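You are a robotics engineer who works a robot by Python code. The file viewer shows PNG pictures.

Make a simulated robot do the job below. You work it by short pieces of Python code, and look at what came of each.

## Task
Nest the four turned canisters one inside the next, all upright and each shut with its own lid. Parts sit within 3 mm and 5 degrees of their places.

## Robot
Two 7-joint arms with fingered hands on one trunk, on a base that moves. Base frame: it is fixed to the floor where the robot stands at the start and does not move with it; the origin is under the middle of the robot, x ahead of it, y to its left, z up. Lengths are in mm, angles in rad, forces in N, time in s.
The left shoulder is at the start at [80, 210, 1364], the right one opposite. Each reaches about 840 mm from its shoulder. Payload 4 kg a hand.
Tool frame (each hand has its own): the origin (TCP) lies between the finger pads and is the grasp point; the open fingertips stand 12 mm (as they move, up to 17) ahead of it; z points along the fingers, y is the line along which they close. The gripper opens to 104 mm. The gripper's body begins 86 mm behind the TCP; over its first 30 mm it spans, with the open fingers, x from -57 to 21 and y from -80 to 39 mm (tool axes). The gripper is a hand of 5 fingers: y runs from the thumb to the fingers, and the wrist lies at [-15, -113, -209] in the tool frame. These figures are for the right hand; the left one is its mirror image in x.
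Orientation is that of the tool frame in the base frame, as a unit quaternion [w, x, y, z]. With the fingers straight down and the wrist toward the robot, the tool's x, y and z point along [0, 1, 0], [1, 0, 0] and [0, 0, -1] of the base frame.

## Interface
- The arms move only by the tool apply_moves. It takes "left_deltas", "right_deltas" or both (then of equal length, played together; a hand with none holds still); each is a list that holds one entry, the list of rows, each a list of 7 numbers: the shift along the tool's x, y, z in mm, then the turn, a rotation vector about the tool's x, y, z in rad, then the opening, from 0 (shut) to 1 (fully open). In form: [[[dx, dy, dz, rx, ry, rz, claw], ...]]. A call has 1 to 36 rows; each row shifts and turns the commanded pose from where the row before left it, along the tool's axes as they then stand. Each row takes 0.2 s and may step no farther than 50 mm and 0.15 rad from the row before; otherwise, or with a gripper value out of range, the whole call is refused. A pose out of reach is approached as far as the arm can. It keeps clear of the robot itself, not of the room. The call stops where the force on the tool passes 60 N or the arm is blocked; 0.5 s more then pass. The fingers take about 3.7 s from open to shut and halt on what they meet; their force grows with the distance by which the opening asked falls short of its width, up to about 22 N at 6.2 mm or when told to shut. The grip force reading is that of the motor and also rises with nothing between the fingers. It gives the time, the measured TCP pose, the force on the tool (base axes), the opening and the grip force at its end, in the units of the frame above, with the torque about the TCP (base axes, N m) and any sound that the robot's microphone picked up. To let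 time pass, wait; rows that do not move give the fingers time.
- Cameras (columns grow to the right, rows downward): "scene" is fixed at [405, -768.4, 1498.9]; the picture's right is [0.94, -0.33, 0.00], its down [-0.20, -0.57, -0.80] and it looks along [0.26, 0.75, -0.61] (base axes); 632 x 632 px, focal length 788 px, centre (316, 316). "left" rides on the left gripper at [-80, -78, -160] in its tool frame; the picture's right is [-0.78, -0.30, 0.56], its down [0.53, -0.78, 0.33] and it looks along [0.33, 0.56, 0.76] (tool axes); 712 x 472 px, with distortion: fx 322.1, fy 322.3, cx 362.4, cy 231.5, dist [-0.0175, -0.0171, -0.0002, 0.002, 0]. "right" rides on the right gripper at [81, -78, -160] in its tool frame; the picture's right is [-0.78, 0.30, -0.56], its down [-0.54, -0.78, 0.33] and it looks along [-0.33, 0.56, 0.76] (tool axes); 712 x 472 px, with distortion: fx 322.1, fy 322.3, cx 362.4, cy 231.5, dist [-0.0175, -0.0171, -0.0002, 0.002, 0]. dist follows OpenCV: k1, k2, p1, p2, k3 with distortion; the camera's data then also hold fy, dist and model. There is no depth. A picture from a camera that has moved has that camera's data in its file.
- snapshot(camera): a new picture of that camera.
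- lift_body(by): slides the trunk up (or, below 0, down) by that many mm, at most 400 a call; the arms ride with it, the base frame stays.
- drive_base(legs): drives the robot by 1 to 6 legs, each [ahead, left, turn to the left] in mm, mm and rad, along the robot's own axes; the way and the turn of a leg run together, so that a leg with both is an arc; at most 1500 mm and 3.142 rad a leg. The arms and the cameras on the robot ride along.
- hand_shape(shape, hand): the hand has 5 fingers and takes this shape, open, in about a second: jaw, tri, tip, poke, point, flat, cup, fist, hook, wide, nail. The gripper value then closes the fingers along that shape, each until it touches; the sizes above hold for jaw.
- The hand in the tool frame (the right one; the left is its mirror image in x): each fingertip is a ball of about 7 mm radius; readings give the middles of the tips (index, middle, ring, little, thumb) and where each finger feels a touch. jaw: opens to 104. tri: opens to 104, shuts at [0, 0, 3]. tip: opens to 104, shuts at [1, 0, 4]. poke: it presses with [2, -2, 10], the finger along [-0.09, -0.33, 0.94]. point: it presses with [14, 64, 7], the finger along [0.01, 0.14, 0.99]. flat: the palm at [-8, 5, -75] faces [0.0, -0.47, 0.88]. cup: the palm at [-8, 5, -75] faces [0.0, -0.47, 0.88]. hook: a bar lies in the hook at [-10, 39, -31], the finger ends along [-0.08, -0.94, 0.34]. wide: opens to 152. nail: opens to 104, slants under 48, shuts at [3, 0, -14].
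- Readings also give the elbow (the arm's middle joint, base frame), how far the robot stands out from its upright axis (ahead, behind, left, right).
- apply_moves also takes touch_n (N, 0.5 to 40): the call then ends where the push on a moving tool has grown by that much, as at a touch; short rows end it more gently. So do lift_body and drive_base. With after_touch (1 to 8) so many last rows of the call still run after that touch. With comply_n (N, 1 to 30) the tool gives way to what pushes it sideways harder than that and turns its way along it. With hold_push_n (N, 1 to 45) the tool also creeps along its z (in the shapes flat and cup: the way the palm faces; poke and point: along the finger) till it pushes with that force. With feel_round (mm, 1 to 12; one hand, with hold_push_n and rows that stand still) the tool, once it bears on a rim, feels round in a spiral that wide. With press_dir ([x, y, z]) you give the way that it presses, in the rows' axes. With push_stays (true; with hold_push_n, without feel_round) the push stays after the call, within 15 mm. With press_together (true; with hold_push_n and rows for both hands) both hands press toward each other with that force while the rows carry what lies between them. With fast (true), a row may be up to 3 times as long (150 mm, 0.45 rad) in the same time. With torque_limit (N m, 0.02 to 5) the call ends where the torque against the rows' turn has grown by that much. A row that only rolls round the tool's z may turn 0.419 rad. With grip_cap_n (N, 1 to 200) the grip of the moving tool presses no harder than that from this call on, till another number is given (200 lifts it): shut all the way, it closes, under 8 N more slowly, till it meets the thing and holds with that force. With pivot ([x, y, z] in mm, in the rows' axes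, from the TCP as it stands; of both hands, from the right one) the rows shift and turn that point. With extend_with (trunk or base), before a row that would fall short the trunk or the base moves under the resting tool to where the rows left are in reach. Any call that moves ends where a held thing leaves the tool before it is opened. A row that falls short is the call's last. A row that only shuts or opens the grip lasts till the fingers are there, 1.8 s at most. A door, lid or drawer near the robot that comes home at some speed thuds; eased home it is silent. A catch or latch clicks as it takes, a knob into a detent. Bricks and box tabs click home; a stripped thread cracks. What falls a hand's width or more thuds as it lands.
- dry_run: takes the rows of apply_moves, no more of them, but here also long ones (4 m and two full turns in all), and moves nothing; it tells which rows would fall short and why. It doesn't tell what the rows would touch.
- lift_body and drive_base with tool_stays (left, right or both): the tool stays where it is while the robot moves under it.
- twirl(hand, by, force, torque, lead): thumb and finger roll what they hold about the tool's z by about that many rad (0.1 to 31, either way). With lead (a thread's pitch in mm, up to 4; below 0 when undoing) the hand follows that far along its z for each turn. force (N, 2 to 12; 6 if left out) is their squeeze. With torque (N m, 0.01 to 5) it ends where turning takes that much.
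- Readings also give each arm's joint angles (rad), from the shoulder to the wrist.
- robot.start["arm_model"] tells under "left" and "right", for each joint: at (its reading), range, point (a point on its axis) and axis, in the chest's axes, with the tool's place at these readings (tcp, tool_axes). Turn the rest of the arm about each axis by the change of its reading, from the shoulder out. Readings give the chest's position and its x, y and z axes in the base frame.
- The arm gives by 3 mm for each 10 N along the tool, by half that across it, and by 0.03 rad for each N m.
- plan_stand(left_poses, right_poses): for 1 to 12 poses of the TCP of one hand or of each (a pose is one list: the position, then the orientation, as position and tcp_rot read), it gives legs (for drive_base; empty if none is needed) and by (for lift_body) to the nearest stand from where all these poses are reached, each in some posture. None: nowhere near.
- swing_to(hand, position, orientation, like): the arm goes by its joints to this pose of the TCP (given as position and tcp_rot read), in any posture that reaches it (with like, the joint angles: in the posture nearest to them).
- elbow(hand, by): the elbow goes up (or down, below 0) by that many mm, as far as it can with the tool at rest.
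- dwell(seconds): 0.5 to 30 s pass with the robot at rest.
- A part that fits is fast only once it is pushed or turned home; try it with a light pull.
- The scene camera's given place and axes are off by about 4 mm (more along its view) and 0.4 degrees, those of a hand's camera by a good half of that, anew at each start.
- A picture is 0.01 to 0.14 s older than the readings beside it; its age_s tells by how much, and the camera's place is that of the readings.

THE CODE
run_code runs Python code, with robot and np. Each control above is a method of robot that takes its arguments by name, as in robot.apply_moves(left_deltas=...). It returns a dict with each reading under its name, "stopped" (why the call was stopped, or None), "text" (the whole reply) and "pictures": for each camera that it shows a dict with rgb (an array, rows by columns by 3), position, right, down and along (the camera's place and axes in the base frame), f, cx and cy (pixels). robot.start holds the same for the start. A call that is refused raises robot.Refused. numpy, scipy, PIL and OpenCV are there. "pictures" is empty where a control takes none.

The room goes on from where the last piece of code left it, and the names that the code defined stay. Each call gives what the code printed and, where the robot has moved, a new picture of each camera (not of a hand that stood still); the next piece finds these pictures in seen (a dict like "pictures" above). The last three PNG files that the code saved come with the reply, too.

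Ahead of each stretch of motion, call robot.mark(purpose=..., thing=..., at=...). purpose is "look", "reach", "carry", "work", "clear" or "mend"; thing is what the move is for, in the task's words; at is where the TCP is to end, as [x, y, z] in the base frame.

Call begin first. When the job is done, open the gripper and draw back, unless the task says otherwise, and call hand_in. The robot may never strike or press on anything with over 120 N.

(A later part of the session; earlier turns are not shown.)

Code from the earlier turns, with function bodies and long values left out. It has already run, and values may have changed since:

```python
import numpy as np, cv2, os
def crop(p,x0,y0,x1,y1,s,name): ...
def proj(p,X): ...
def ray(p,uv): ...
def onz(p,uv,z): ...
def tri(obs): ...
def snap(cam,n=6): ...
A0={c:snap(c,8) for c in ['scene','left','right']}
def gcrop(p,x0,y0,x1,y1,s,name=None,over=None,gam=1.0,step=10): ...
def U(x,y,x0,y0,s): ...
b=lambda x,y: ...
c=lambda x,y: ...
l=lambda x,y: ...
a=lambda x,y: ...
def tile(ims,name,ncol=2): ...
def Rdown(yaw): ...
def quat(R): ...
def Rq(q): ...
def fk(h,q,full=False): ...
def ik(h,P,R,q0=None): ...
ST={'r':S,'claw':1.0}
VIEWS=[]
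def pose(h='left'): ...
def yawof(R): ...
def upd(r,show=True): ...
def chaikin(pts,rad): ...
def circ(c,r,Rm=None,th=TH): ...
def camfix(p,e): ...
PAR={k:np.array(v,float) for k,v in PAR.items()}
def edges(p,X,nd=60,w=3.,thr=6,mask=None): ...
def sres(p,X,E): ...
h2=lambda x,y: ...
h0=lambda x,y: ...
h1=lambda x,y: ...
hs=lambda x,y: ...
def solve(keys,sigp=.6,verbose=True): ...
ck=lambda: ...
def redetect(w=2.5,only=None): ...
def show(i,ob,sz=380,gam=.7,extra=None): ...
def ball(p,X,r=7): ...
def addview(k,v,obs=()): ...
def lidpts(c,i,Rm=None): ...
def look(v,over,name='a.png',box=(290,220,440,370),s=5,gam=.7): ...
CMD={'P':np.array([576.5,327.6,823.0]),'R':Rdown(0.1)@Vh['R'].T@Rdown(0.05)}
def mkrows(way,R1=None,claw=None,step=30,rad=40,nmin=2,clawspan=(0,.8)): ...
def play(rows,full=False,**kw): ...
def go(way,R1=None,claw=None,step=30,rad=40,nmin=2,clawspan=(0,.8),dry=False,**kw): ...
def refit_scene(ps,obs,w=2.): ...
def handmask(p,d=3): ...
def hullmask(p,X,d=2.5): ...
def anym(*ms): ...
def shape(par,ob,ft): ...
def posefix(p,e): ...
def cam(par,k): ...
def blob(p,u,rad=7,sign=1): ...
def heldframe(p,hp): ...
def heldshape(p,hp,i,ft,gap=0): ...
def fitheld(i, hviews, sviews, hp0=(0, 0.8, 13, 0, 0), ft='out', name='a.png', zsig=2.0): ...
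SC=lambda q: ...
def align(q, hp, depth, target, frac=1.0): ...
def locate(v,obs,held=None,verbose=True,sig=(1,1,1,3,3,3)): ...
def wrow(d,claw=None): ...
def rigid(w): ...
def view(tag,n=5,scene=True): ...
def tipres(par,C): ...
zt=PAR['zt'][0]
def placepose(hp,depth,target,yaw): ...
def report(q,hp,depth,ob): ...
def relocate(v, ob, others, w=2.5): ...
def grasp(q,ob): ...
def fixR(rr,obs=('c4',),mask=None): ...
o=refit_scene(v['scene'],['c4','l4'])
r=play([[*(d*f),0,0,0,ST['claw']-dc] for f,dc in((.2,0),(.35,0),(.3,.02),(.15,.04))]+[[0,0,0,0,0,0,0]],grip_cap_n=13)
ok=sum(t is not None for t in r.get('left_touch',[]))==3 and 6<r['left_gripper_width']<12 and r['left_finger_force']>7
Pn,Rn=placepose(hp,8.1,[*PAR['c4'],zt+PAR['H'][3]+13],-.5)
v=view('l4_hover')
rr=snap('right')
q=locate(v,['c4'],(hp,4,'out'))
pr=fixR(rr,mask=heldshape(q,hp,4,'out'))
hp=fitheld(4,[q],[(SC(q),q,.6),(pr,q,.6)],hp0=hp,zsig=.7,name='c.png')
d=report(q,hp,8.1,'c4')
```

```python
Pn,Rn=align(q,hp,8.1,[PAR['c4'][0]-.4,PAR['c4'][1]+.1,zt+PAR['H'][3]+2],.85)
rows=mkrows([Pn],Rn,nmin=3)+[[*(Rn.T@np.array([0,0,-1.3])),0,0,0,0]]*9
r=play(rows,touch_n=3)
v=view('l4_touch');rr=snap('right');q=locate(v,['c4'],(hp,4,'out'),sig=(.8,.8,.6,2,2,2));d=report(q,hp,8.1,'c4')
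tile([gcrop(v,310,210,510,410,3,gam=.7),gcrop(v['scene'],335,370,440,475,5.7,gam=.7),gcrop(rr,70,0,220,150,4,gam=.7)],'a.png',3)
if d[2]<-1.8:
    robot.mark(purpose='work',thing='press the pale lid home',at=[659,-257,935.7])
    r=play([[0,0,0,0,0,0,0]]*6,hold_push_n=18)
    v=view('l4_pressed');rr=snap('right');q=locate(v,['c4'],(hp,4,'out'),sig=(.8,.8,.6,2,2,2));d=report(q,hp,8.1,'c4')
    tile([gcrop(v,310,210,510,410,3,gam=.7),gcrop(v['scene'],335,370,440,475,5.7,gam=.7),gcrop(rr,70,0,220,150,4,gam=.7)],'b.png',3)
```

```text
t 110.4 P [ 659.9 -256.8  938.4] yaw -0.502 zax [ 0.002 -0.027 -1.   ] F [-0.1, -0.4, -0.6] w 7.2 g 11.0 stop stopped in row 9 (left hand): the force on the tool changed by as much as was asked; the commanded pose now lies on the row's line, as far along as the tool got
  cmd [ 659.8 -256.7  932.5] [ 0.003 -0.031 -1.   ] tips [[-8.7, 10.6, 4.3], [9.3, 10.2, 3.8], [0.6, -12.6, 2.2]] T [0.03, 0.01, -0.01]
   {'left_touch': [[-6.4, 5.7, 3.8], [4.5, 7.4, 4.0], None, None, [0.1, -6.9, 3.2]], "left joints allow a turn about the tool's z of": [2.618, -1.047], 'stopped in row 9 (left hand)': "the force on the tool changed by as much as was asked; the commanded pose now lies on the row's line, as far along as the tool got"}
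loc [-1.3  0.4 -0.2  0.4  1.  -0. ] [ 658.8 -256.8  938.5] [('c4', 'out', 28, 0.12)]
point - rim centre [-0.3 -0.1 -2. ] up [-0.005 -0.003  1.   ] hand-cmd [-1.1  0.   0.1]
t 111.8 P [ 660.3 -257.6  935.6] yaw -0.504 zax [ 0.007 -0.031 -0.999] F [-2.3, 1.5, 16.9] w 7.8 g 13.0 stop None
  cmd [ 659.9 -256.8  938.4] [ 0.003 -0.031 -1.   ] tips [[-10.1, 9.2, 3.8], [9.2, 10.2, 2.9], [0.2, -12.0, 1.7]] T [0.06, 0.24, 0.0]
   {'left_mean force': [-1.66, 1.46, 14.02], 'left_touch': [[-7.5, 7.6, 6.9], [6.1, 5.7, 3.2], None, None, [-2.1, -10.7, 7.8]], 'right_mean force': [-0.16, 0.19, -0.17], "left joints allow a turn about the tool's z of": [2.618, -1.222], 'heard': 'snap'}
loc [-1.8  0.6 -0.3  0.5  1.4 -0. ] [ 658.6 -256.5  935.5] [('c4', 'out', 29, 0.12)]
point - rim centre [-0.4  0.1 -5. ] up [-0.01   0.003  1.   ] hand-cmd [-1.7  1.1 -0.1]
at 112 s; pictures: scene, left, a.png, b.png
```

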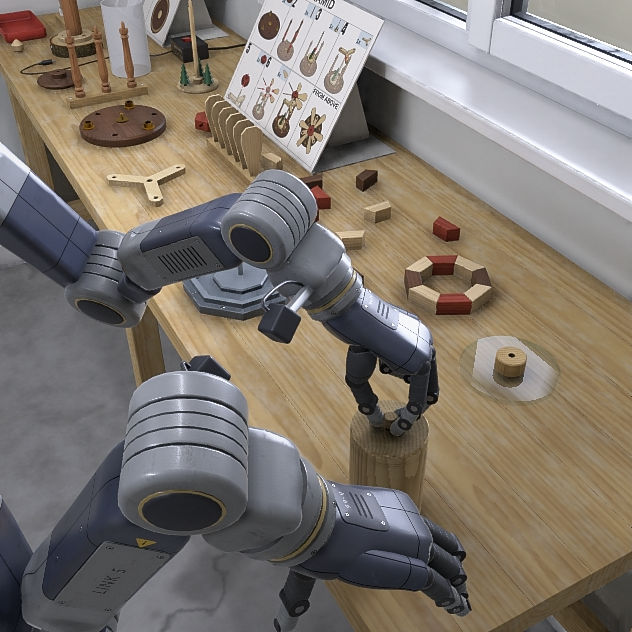

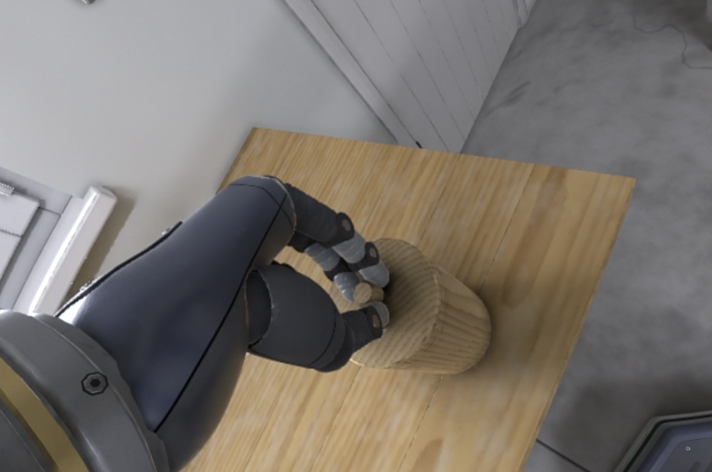

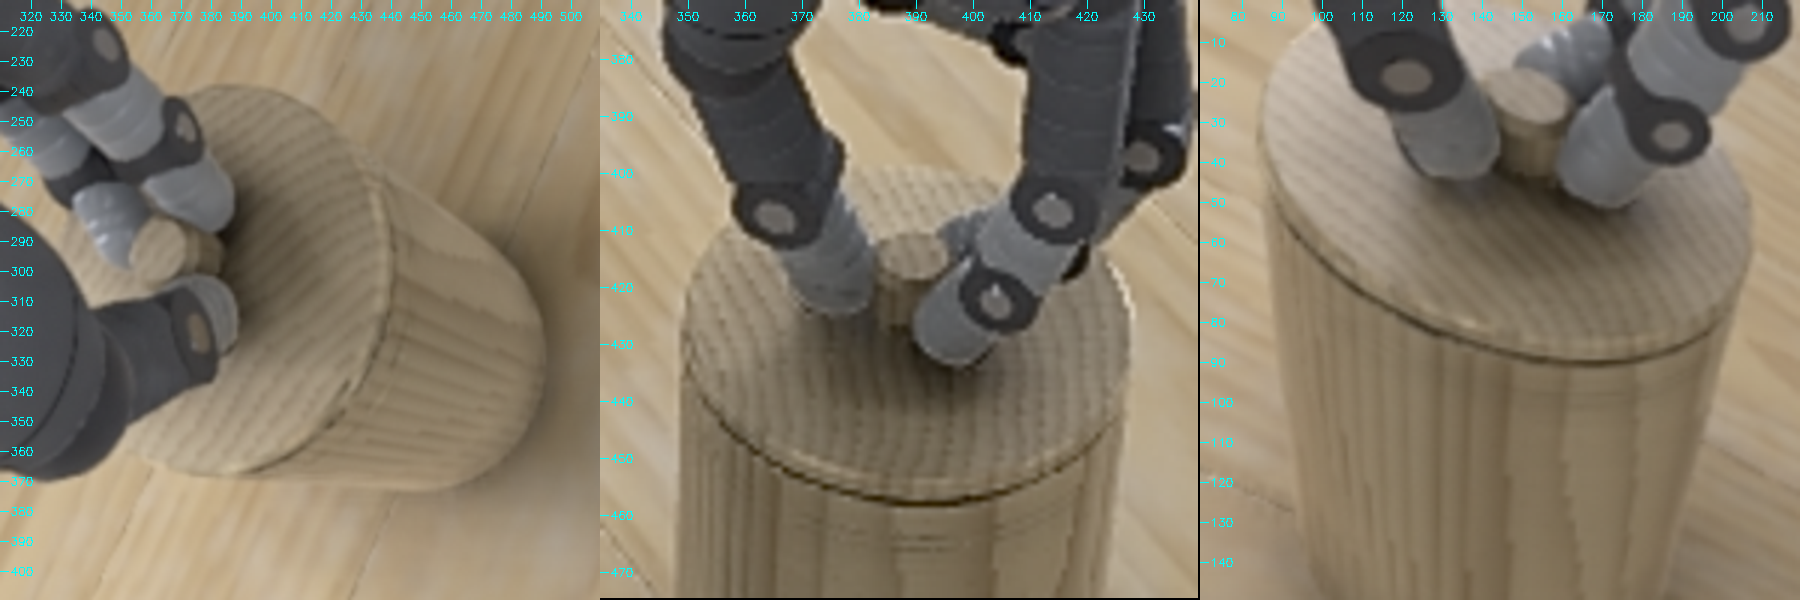

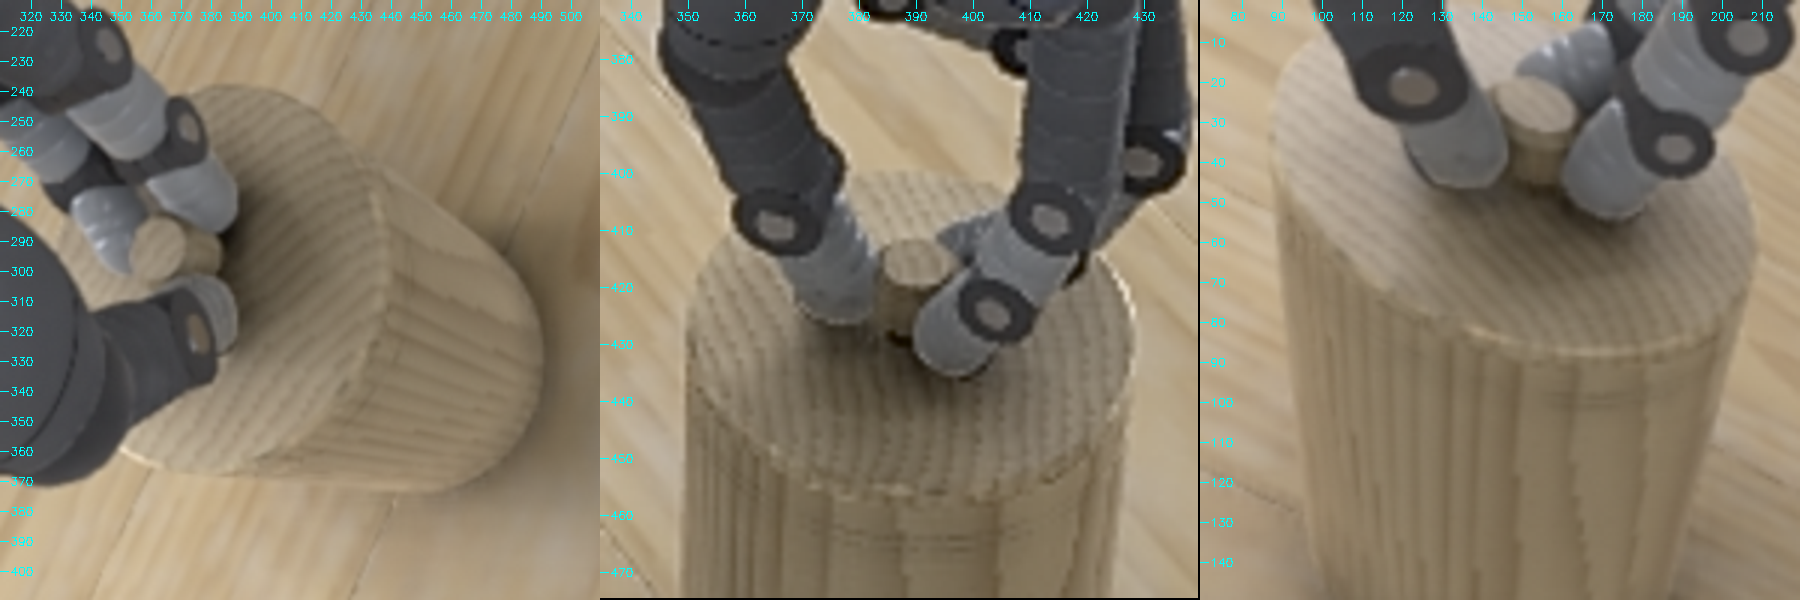

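```python
robot.mark(purpose='work',thing='light pull on the pale lid',at=[659,-257,938])
r=play([wrow([0,0,3]),wrow([0,0,5]),wrow([0,0,4]),wrow([0,0,2.5])]+[[0,0,0,0,0,0,0]]*3)
v=view('l4_pull');rr=snap('right')
tile([gcrop(v,310,210,510,410,3,gam=.7),gcrop(v['scene'],335,370,440,475,5.7,gam=.7),gcrop(rr,50,0,250,200,3,gam=.7)],'a.png',3)
```

```text
t 113.4 P [ 660.  -255.9  939.8] yaw -0.503 zax [ 0.003 -0.024 -1.   ] F [0.9, -0.5, -2.2] w 6.1 g 12.6 stop None
  cmd [ 660.3 -257.6  950.1] [ 0.003 -0.031 -1.   ] tips [[-8.8, 10.9, 3.3], [10.2, 10.1, 3.9], [-0.1, -11.1, 3.3]] T [-0.04, -0.01, -0.01]
   {'left_mean force': [0.06, -0.12, -2.52], 'left_touch': [[-5.8, 7.2, 3.5], [6.1, 7.6, 4.4], None, None, [0.2, -5.9, 2.8]], 'right_mean force': [0.13, 0.19, 0.0], "left joints allow a turn about the tool's z of": [2.618, -1.047]}
at 114 s; pictures: scene, left, a.png
```

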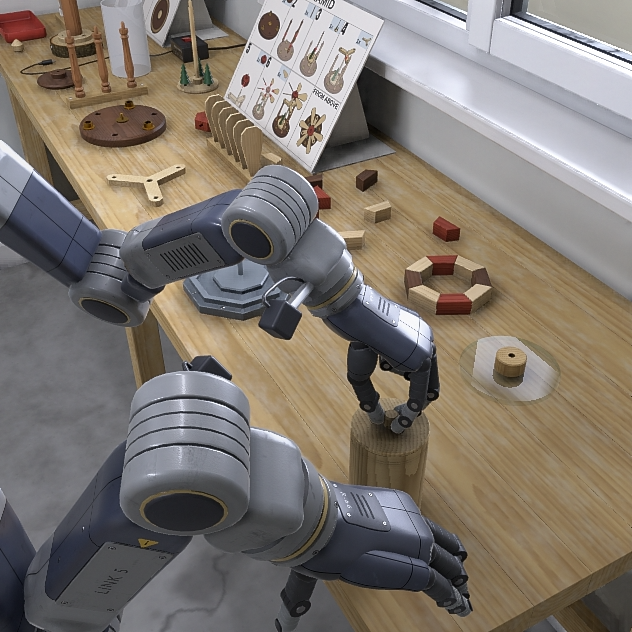

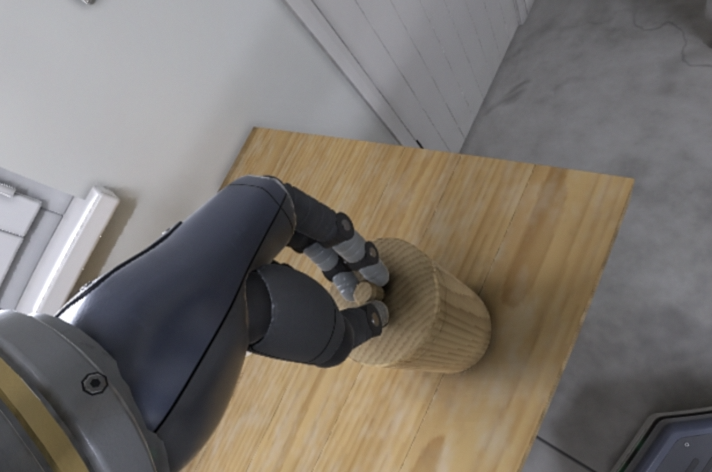

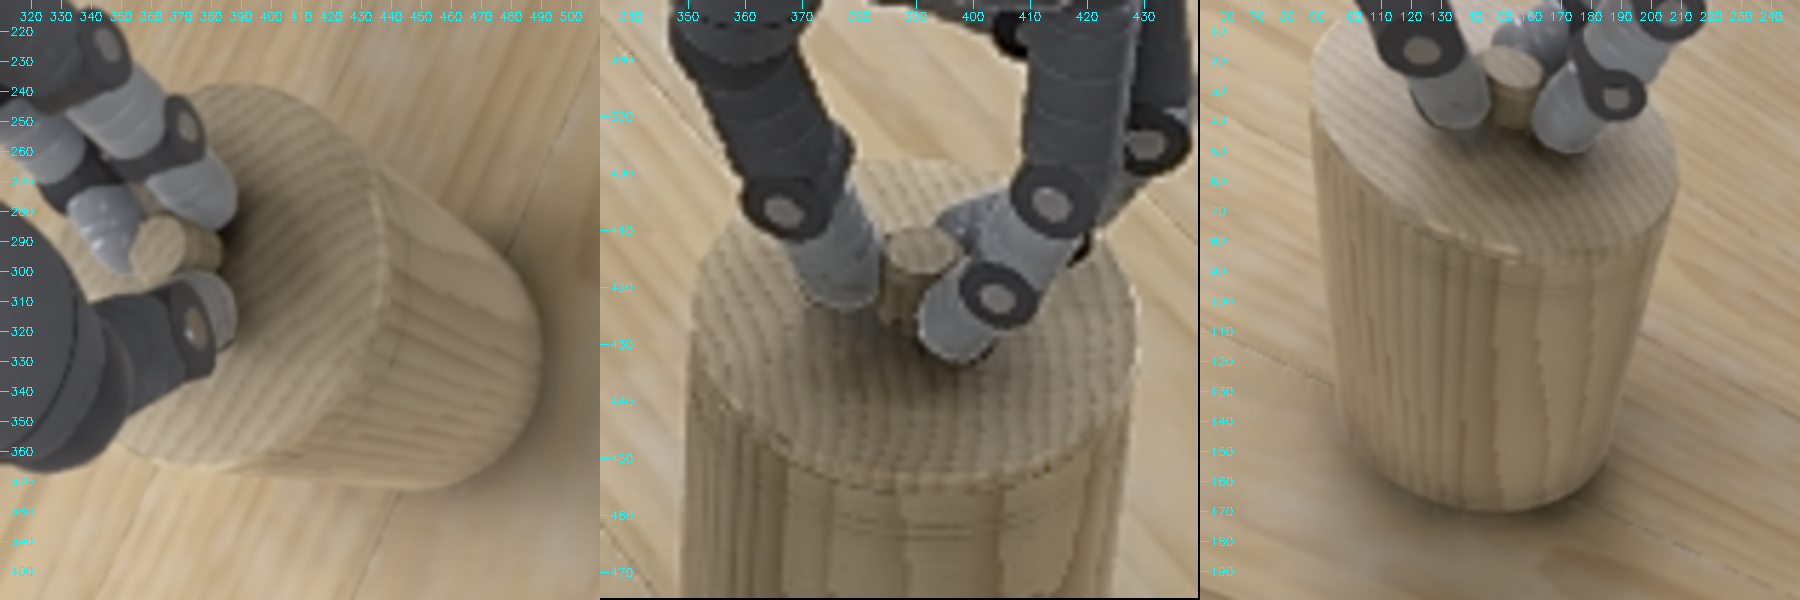

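```python
CMD['P']=np.array([660,-256.6,939.6])
robot.mark(purpose='carry',thing='nested canisters back on the bench',at=[660,-256.6,935.6])
r=play([wrow([0,0,-2.4]),wrow([0,0,-1.6])])
robot.mark(purpose='clear',thing='nested canisters',at=[630,-100,1010])
r=play([wrow([0,0,0],.27)])
way=[CMD['P']+[0,0,62],[630,-100,1010]]
go(way,Rdown(-.28),claw=1.0,step=22,rad=40,clawspan=(.1,1),dry=True)
r=go(way,Rdown(-.28),claw=1.0,step=22,rad=40,clawspan=(.1,1))
v=view('end');rr=snap('right')
qf=dict(P=np.r_[PAR['c4']+[1,0],zt+PAR['H'][3]+PAR['lid'][1]],R=Rdown(0))
pr=dict(cam(PAR,'R2'));pr['rgb']=rr['rgb']
fitheld(4,[],[(SC(v),qf,.2),(pr,qf,.7),(camfix(v,PAR['left']),qf,1.2)],hp0=(0,0,0,0,0),ft='can',name='a.png')
s0=np.asarray(A0['scene']['rgb']);s1=np.asarray(v['scene']['rgb'])
tile([s0.astype(np.uint8),s1.astype(np.uint8),np.clip(abs(s0-s1*np.median(s0/(s1+1e-3)))*3,0,255).astype(np.uint8)],'b.png',3)
```

```text
t 114.3 P [ 660.  -257.2  937.8] yaw -0.503 zax [ 0.004 -0.026 -1.   ] F [-0.5, 1.0, -1.9] w 5.9 g 13.4 stop None
  cmd [ 660.  -256.6  935.6] [ 0.003 -0.031 -1.   ] tips [[-9.6, 10.4, 3.6], [10.2, 10.1, 3.9], [-0.1, -11.1, 3.3]] T [0.02, -0.01, 0.01]
   {'left_touch': [[-7.5, 6.8, 3.6], [6.4, 7.3, 4.7], None, None, [0.5, -6.5, 3.2]], "left joints allow a turn about the tool's z of": [2.618, -1.047]}
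t 116.0 P [ 659.9 -257.5  937.7] yaw -0.505 zax [ 0.003 -0.024 -1.   ] F [-0.2, -1.0, 0.6] w 26.6 g 0.0 stop None
  cmd [ 660.  -256.6  935.6] [ 0.003 -0.031 -1.   ] tips [[-8.8, 21.7, 4.6], [9.5, 20.4, 3.4], [-0.2, -21.8, 3.6]] T [-0.01, -0.02, -0.01]
   {'left_mean force': [0.32, 0.21, -0.09], 'left_touch': [None, None, None, None, [-4.2, -24.9, 11.4]], 'right_mean force': [-0.03, -0.08, 0.05], "left joints allow a turn about the tool's z of": [2.618, -1.047]}
15 every row is in reach
left fingertips at the last pose, as now bent (base frame): [[648.0, -115.0, 1008.0], [653.0, -98.0, 1008.0], [630.0, -74.0, 1068.0], [633.0, -64.0, 1074.0], [609.0, -94.0, 1009.0]]
t 119.5 P [ 628.2  -99.1 1013.2] yaw -0.279 zax [-0.004 -0.001 -1.   ] F [0.0, 0.2, 0.6] w 103.5 g 0.0 stop None
  cmd [ 630. -100. 1010.] [ 0.  0. -1.] tips [[-9.7, 58.7, 2.8], [7.7, 59.4, 3.5], [0.1, -58.8, 1.6]] T [0.01, 0.0, -0.01]
   {"left joints allow a turn about the tool's z of": [3.665, -0.349]}
held [-0.08  1.41 -0.64  0.17 -0.1 ] +- [0.48 0.32 0.47 0.12 0.1 ] off [-0.   0.   0.   0.3 -0.3 -0.  -0.   0.5  0.1] [35, 57, 68]
at 119 s; pictures: scene, left, a.png, b.png
```

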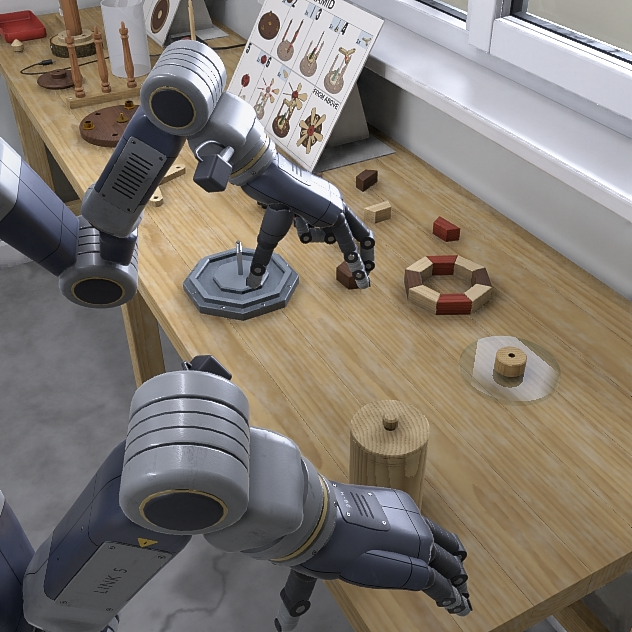

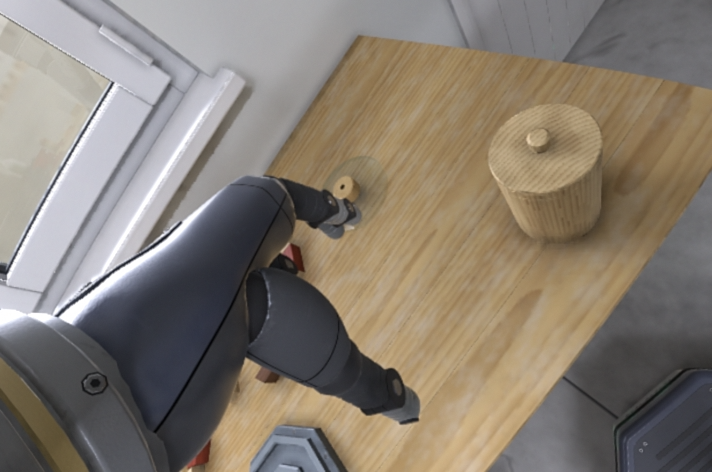

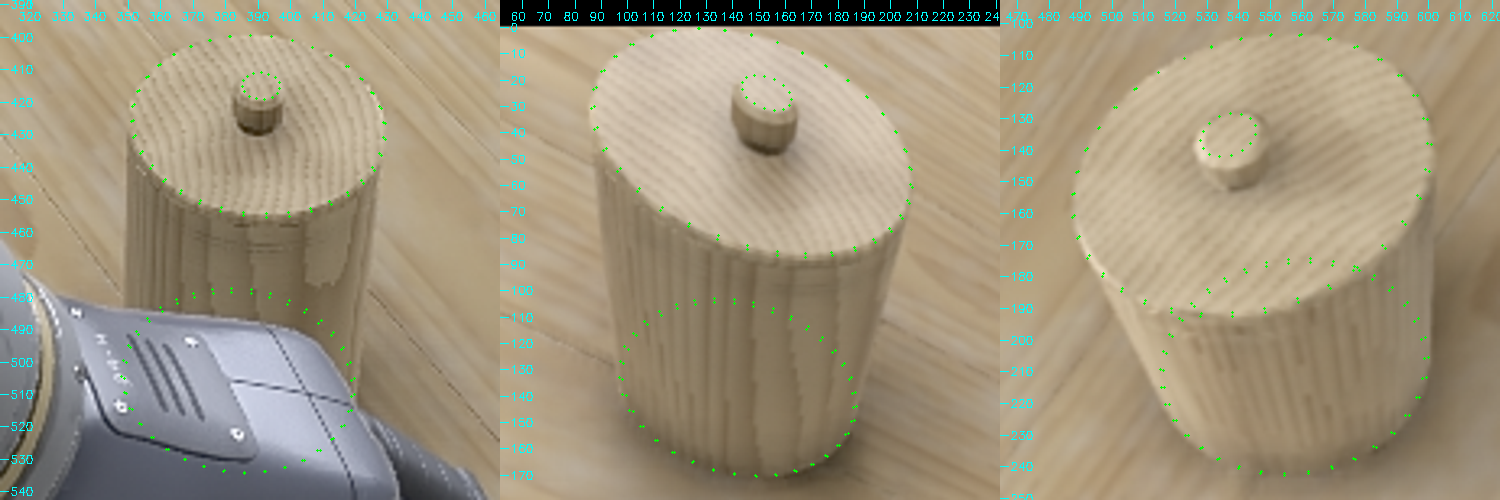

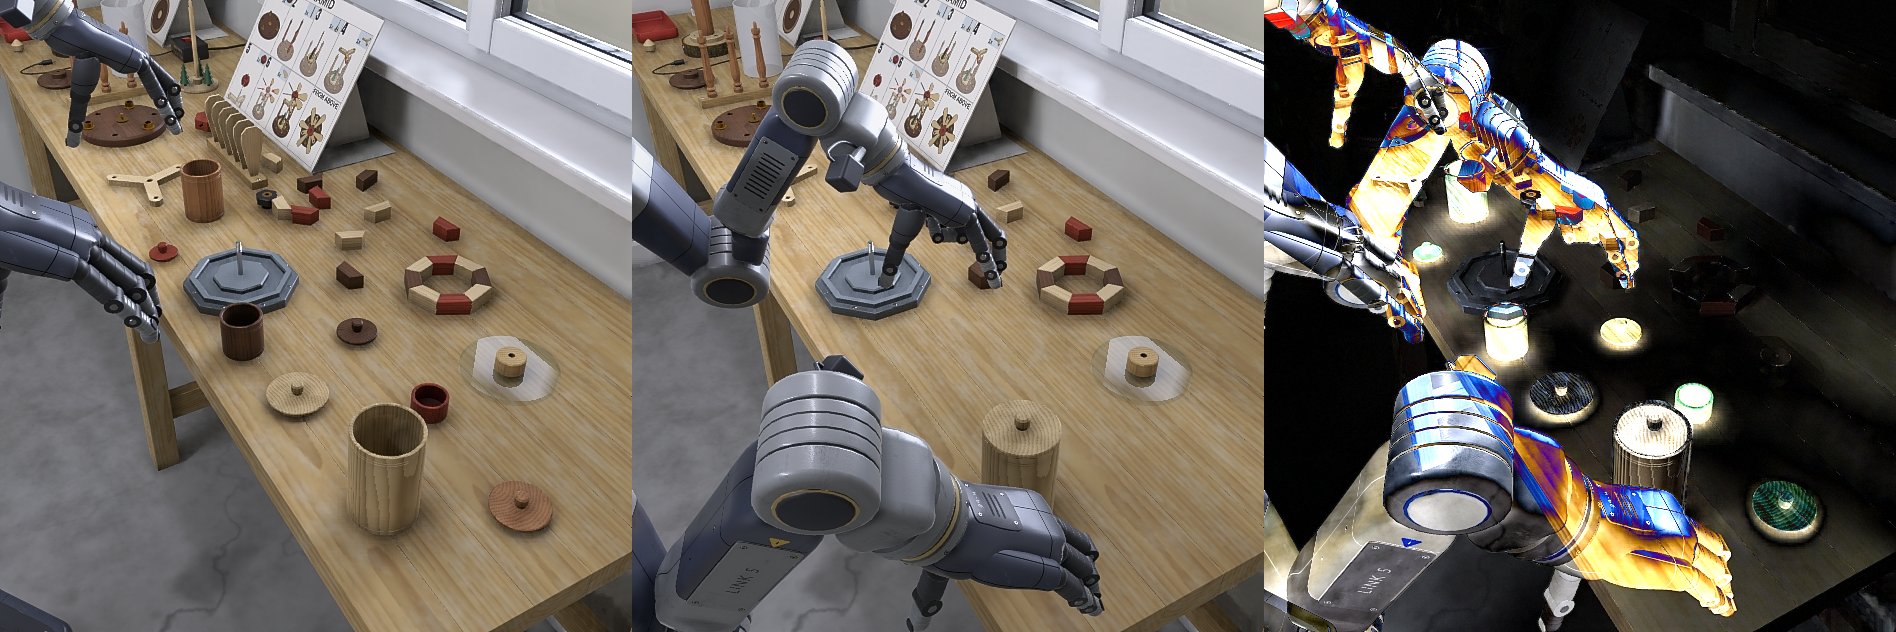

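```python
V={w['tag']:w for w in VIEWS}
tile([gcrop(V['l4_touch']['scene'],335,385,440,490,5.5,gam=.8),gcrop(v['scene'],335,385,440,490,5.5,gam=.8),gcrop(rr,70,0,220,150,3.85,gam=.8),gcrop(v,470,95,625,250,3.72,gam=.8)],'a.png',2)
```

```text
at 119 s; pictures: a.png
```

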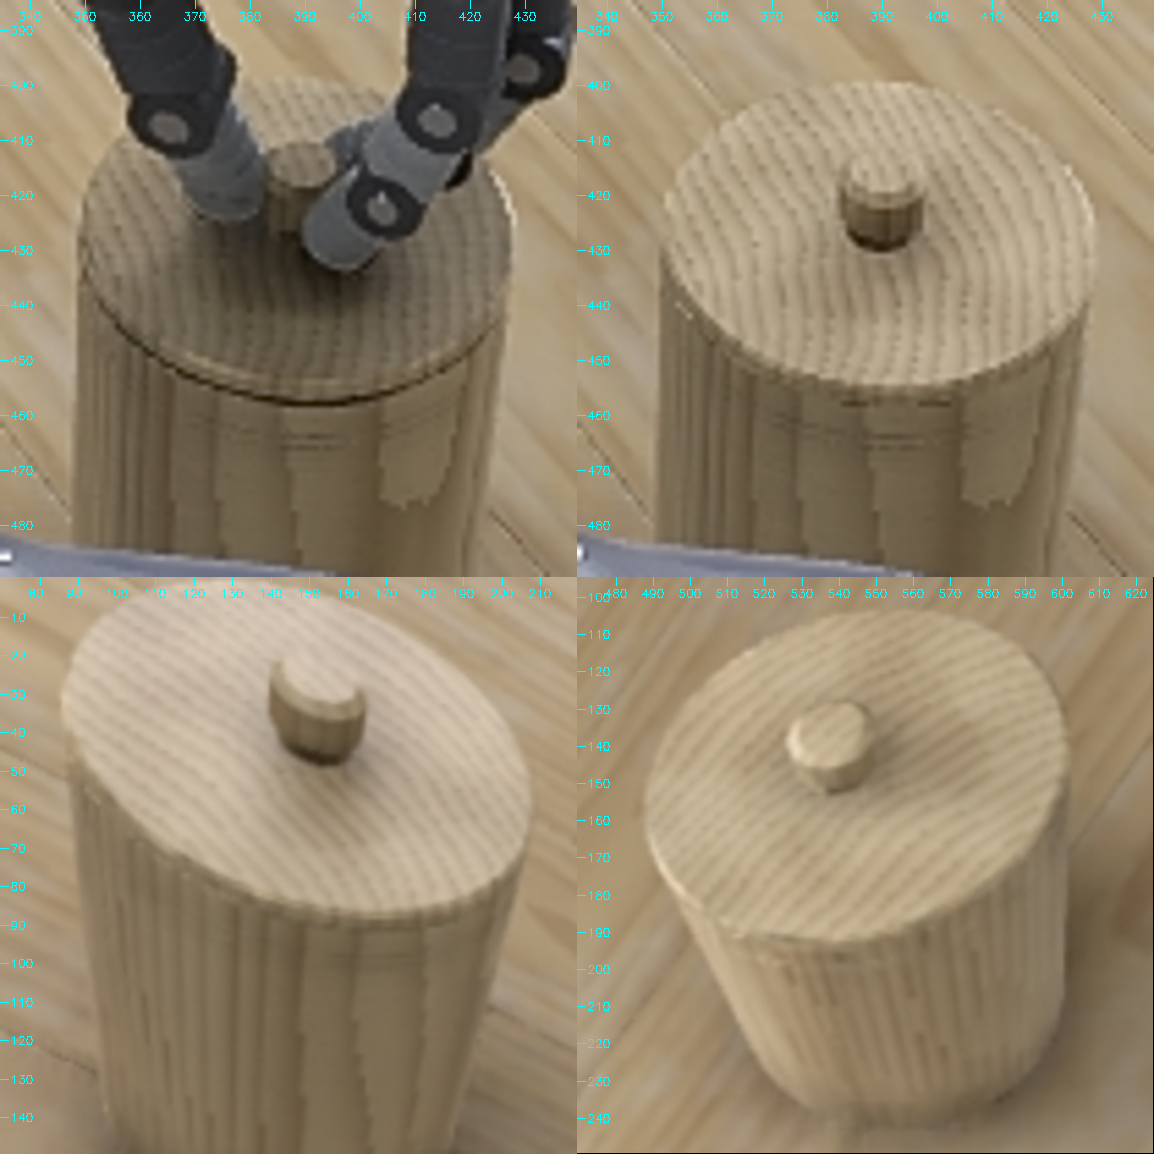

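Request:
hand_in()

```text
Handed in.
```

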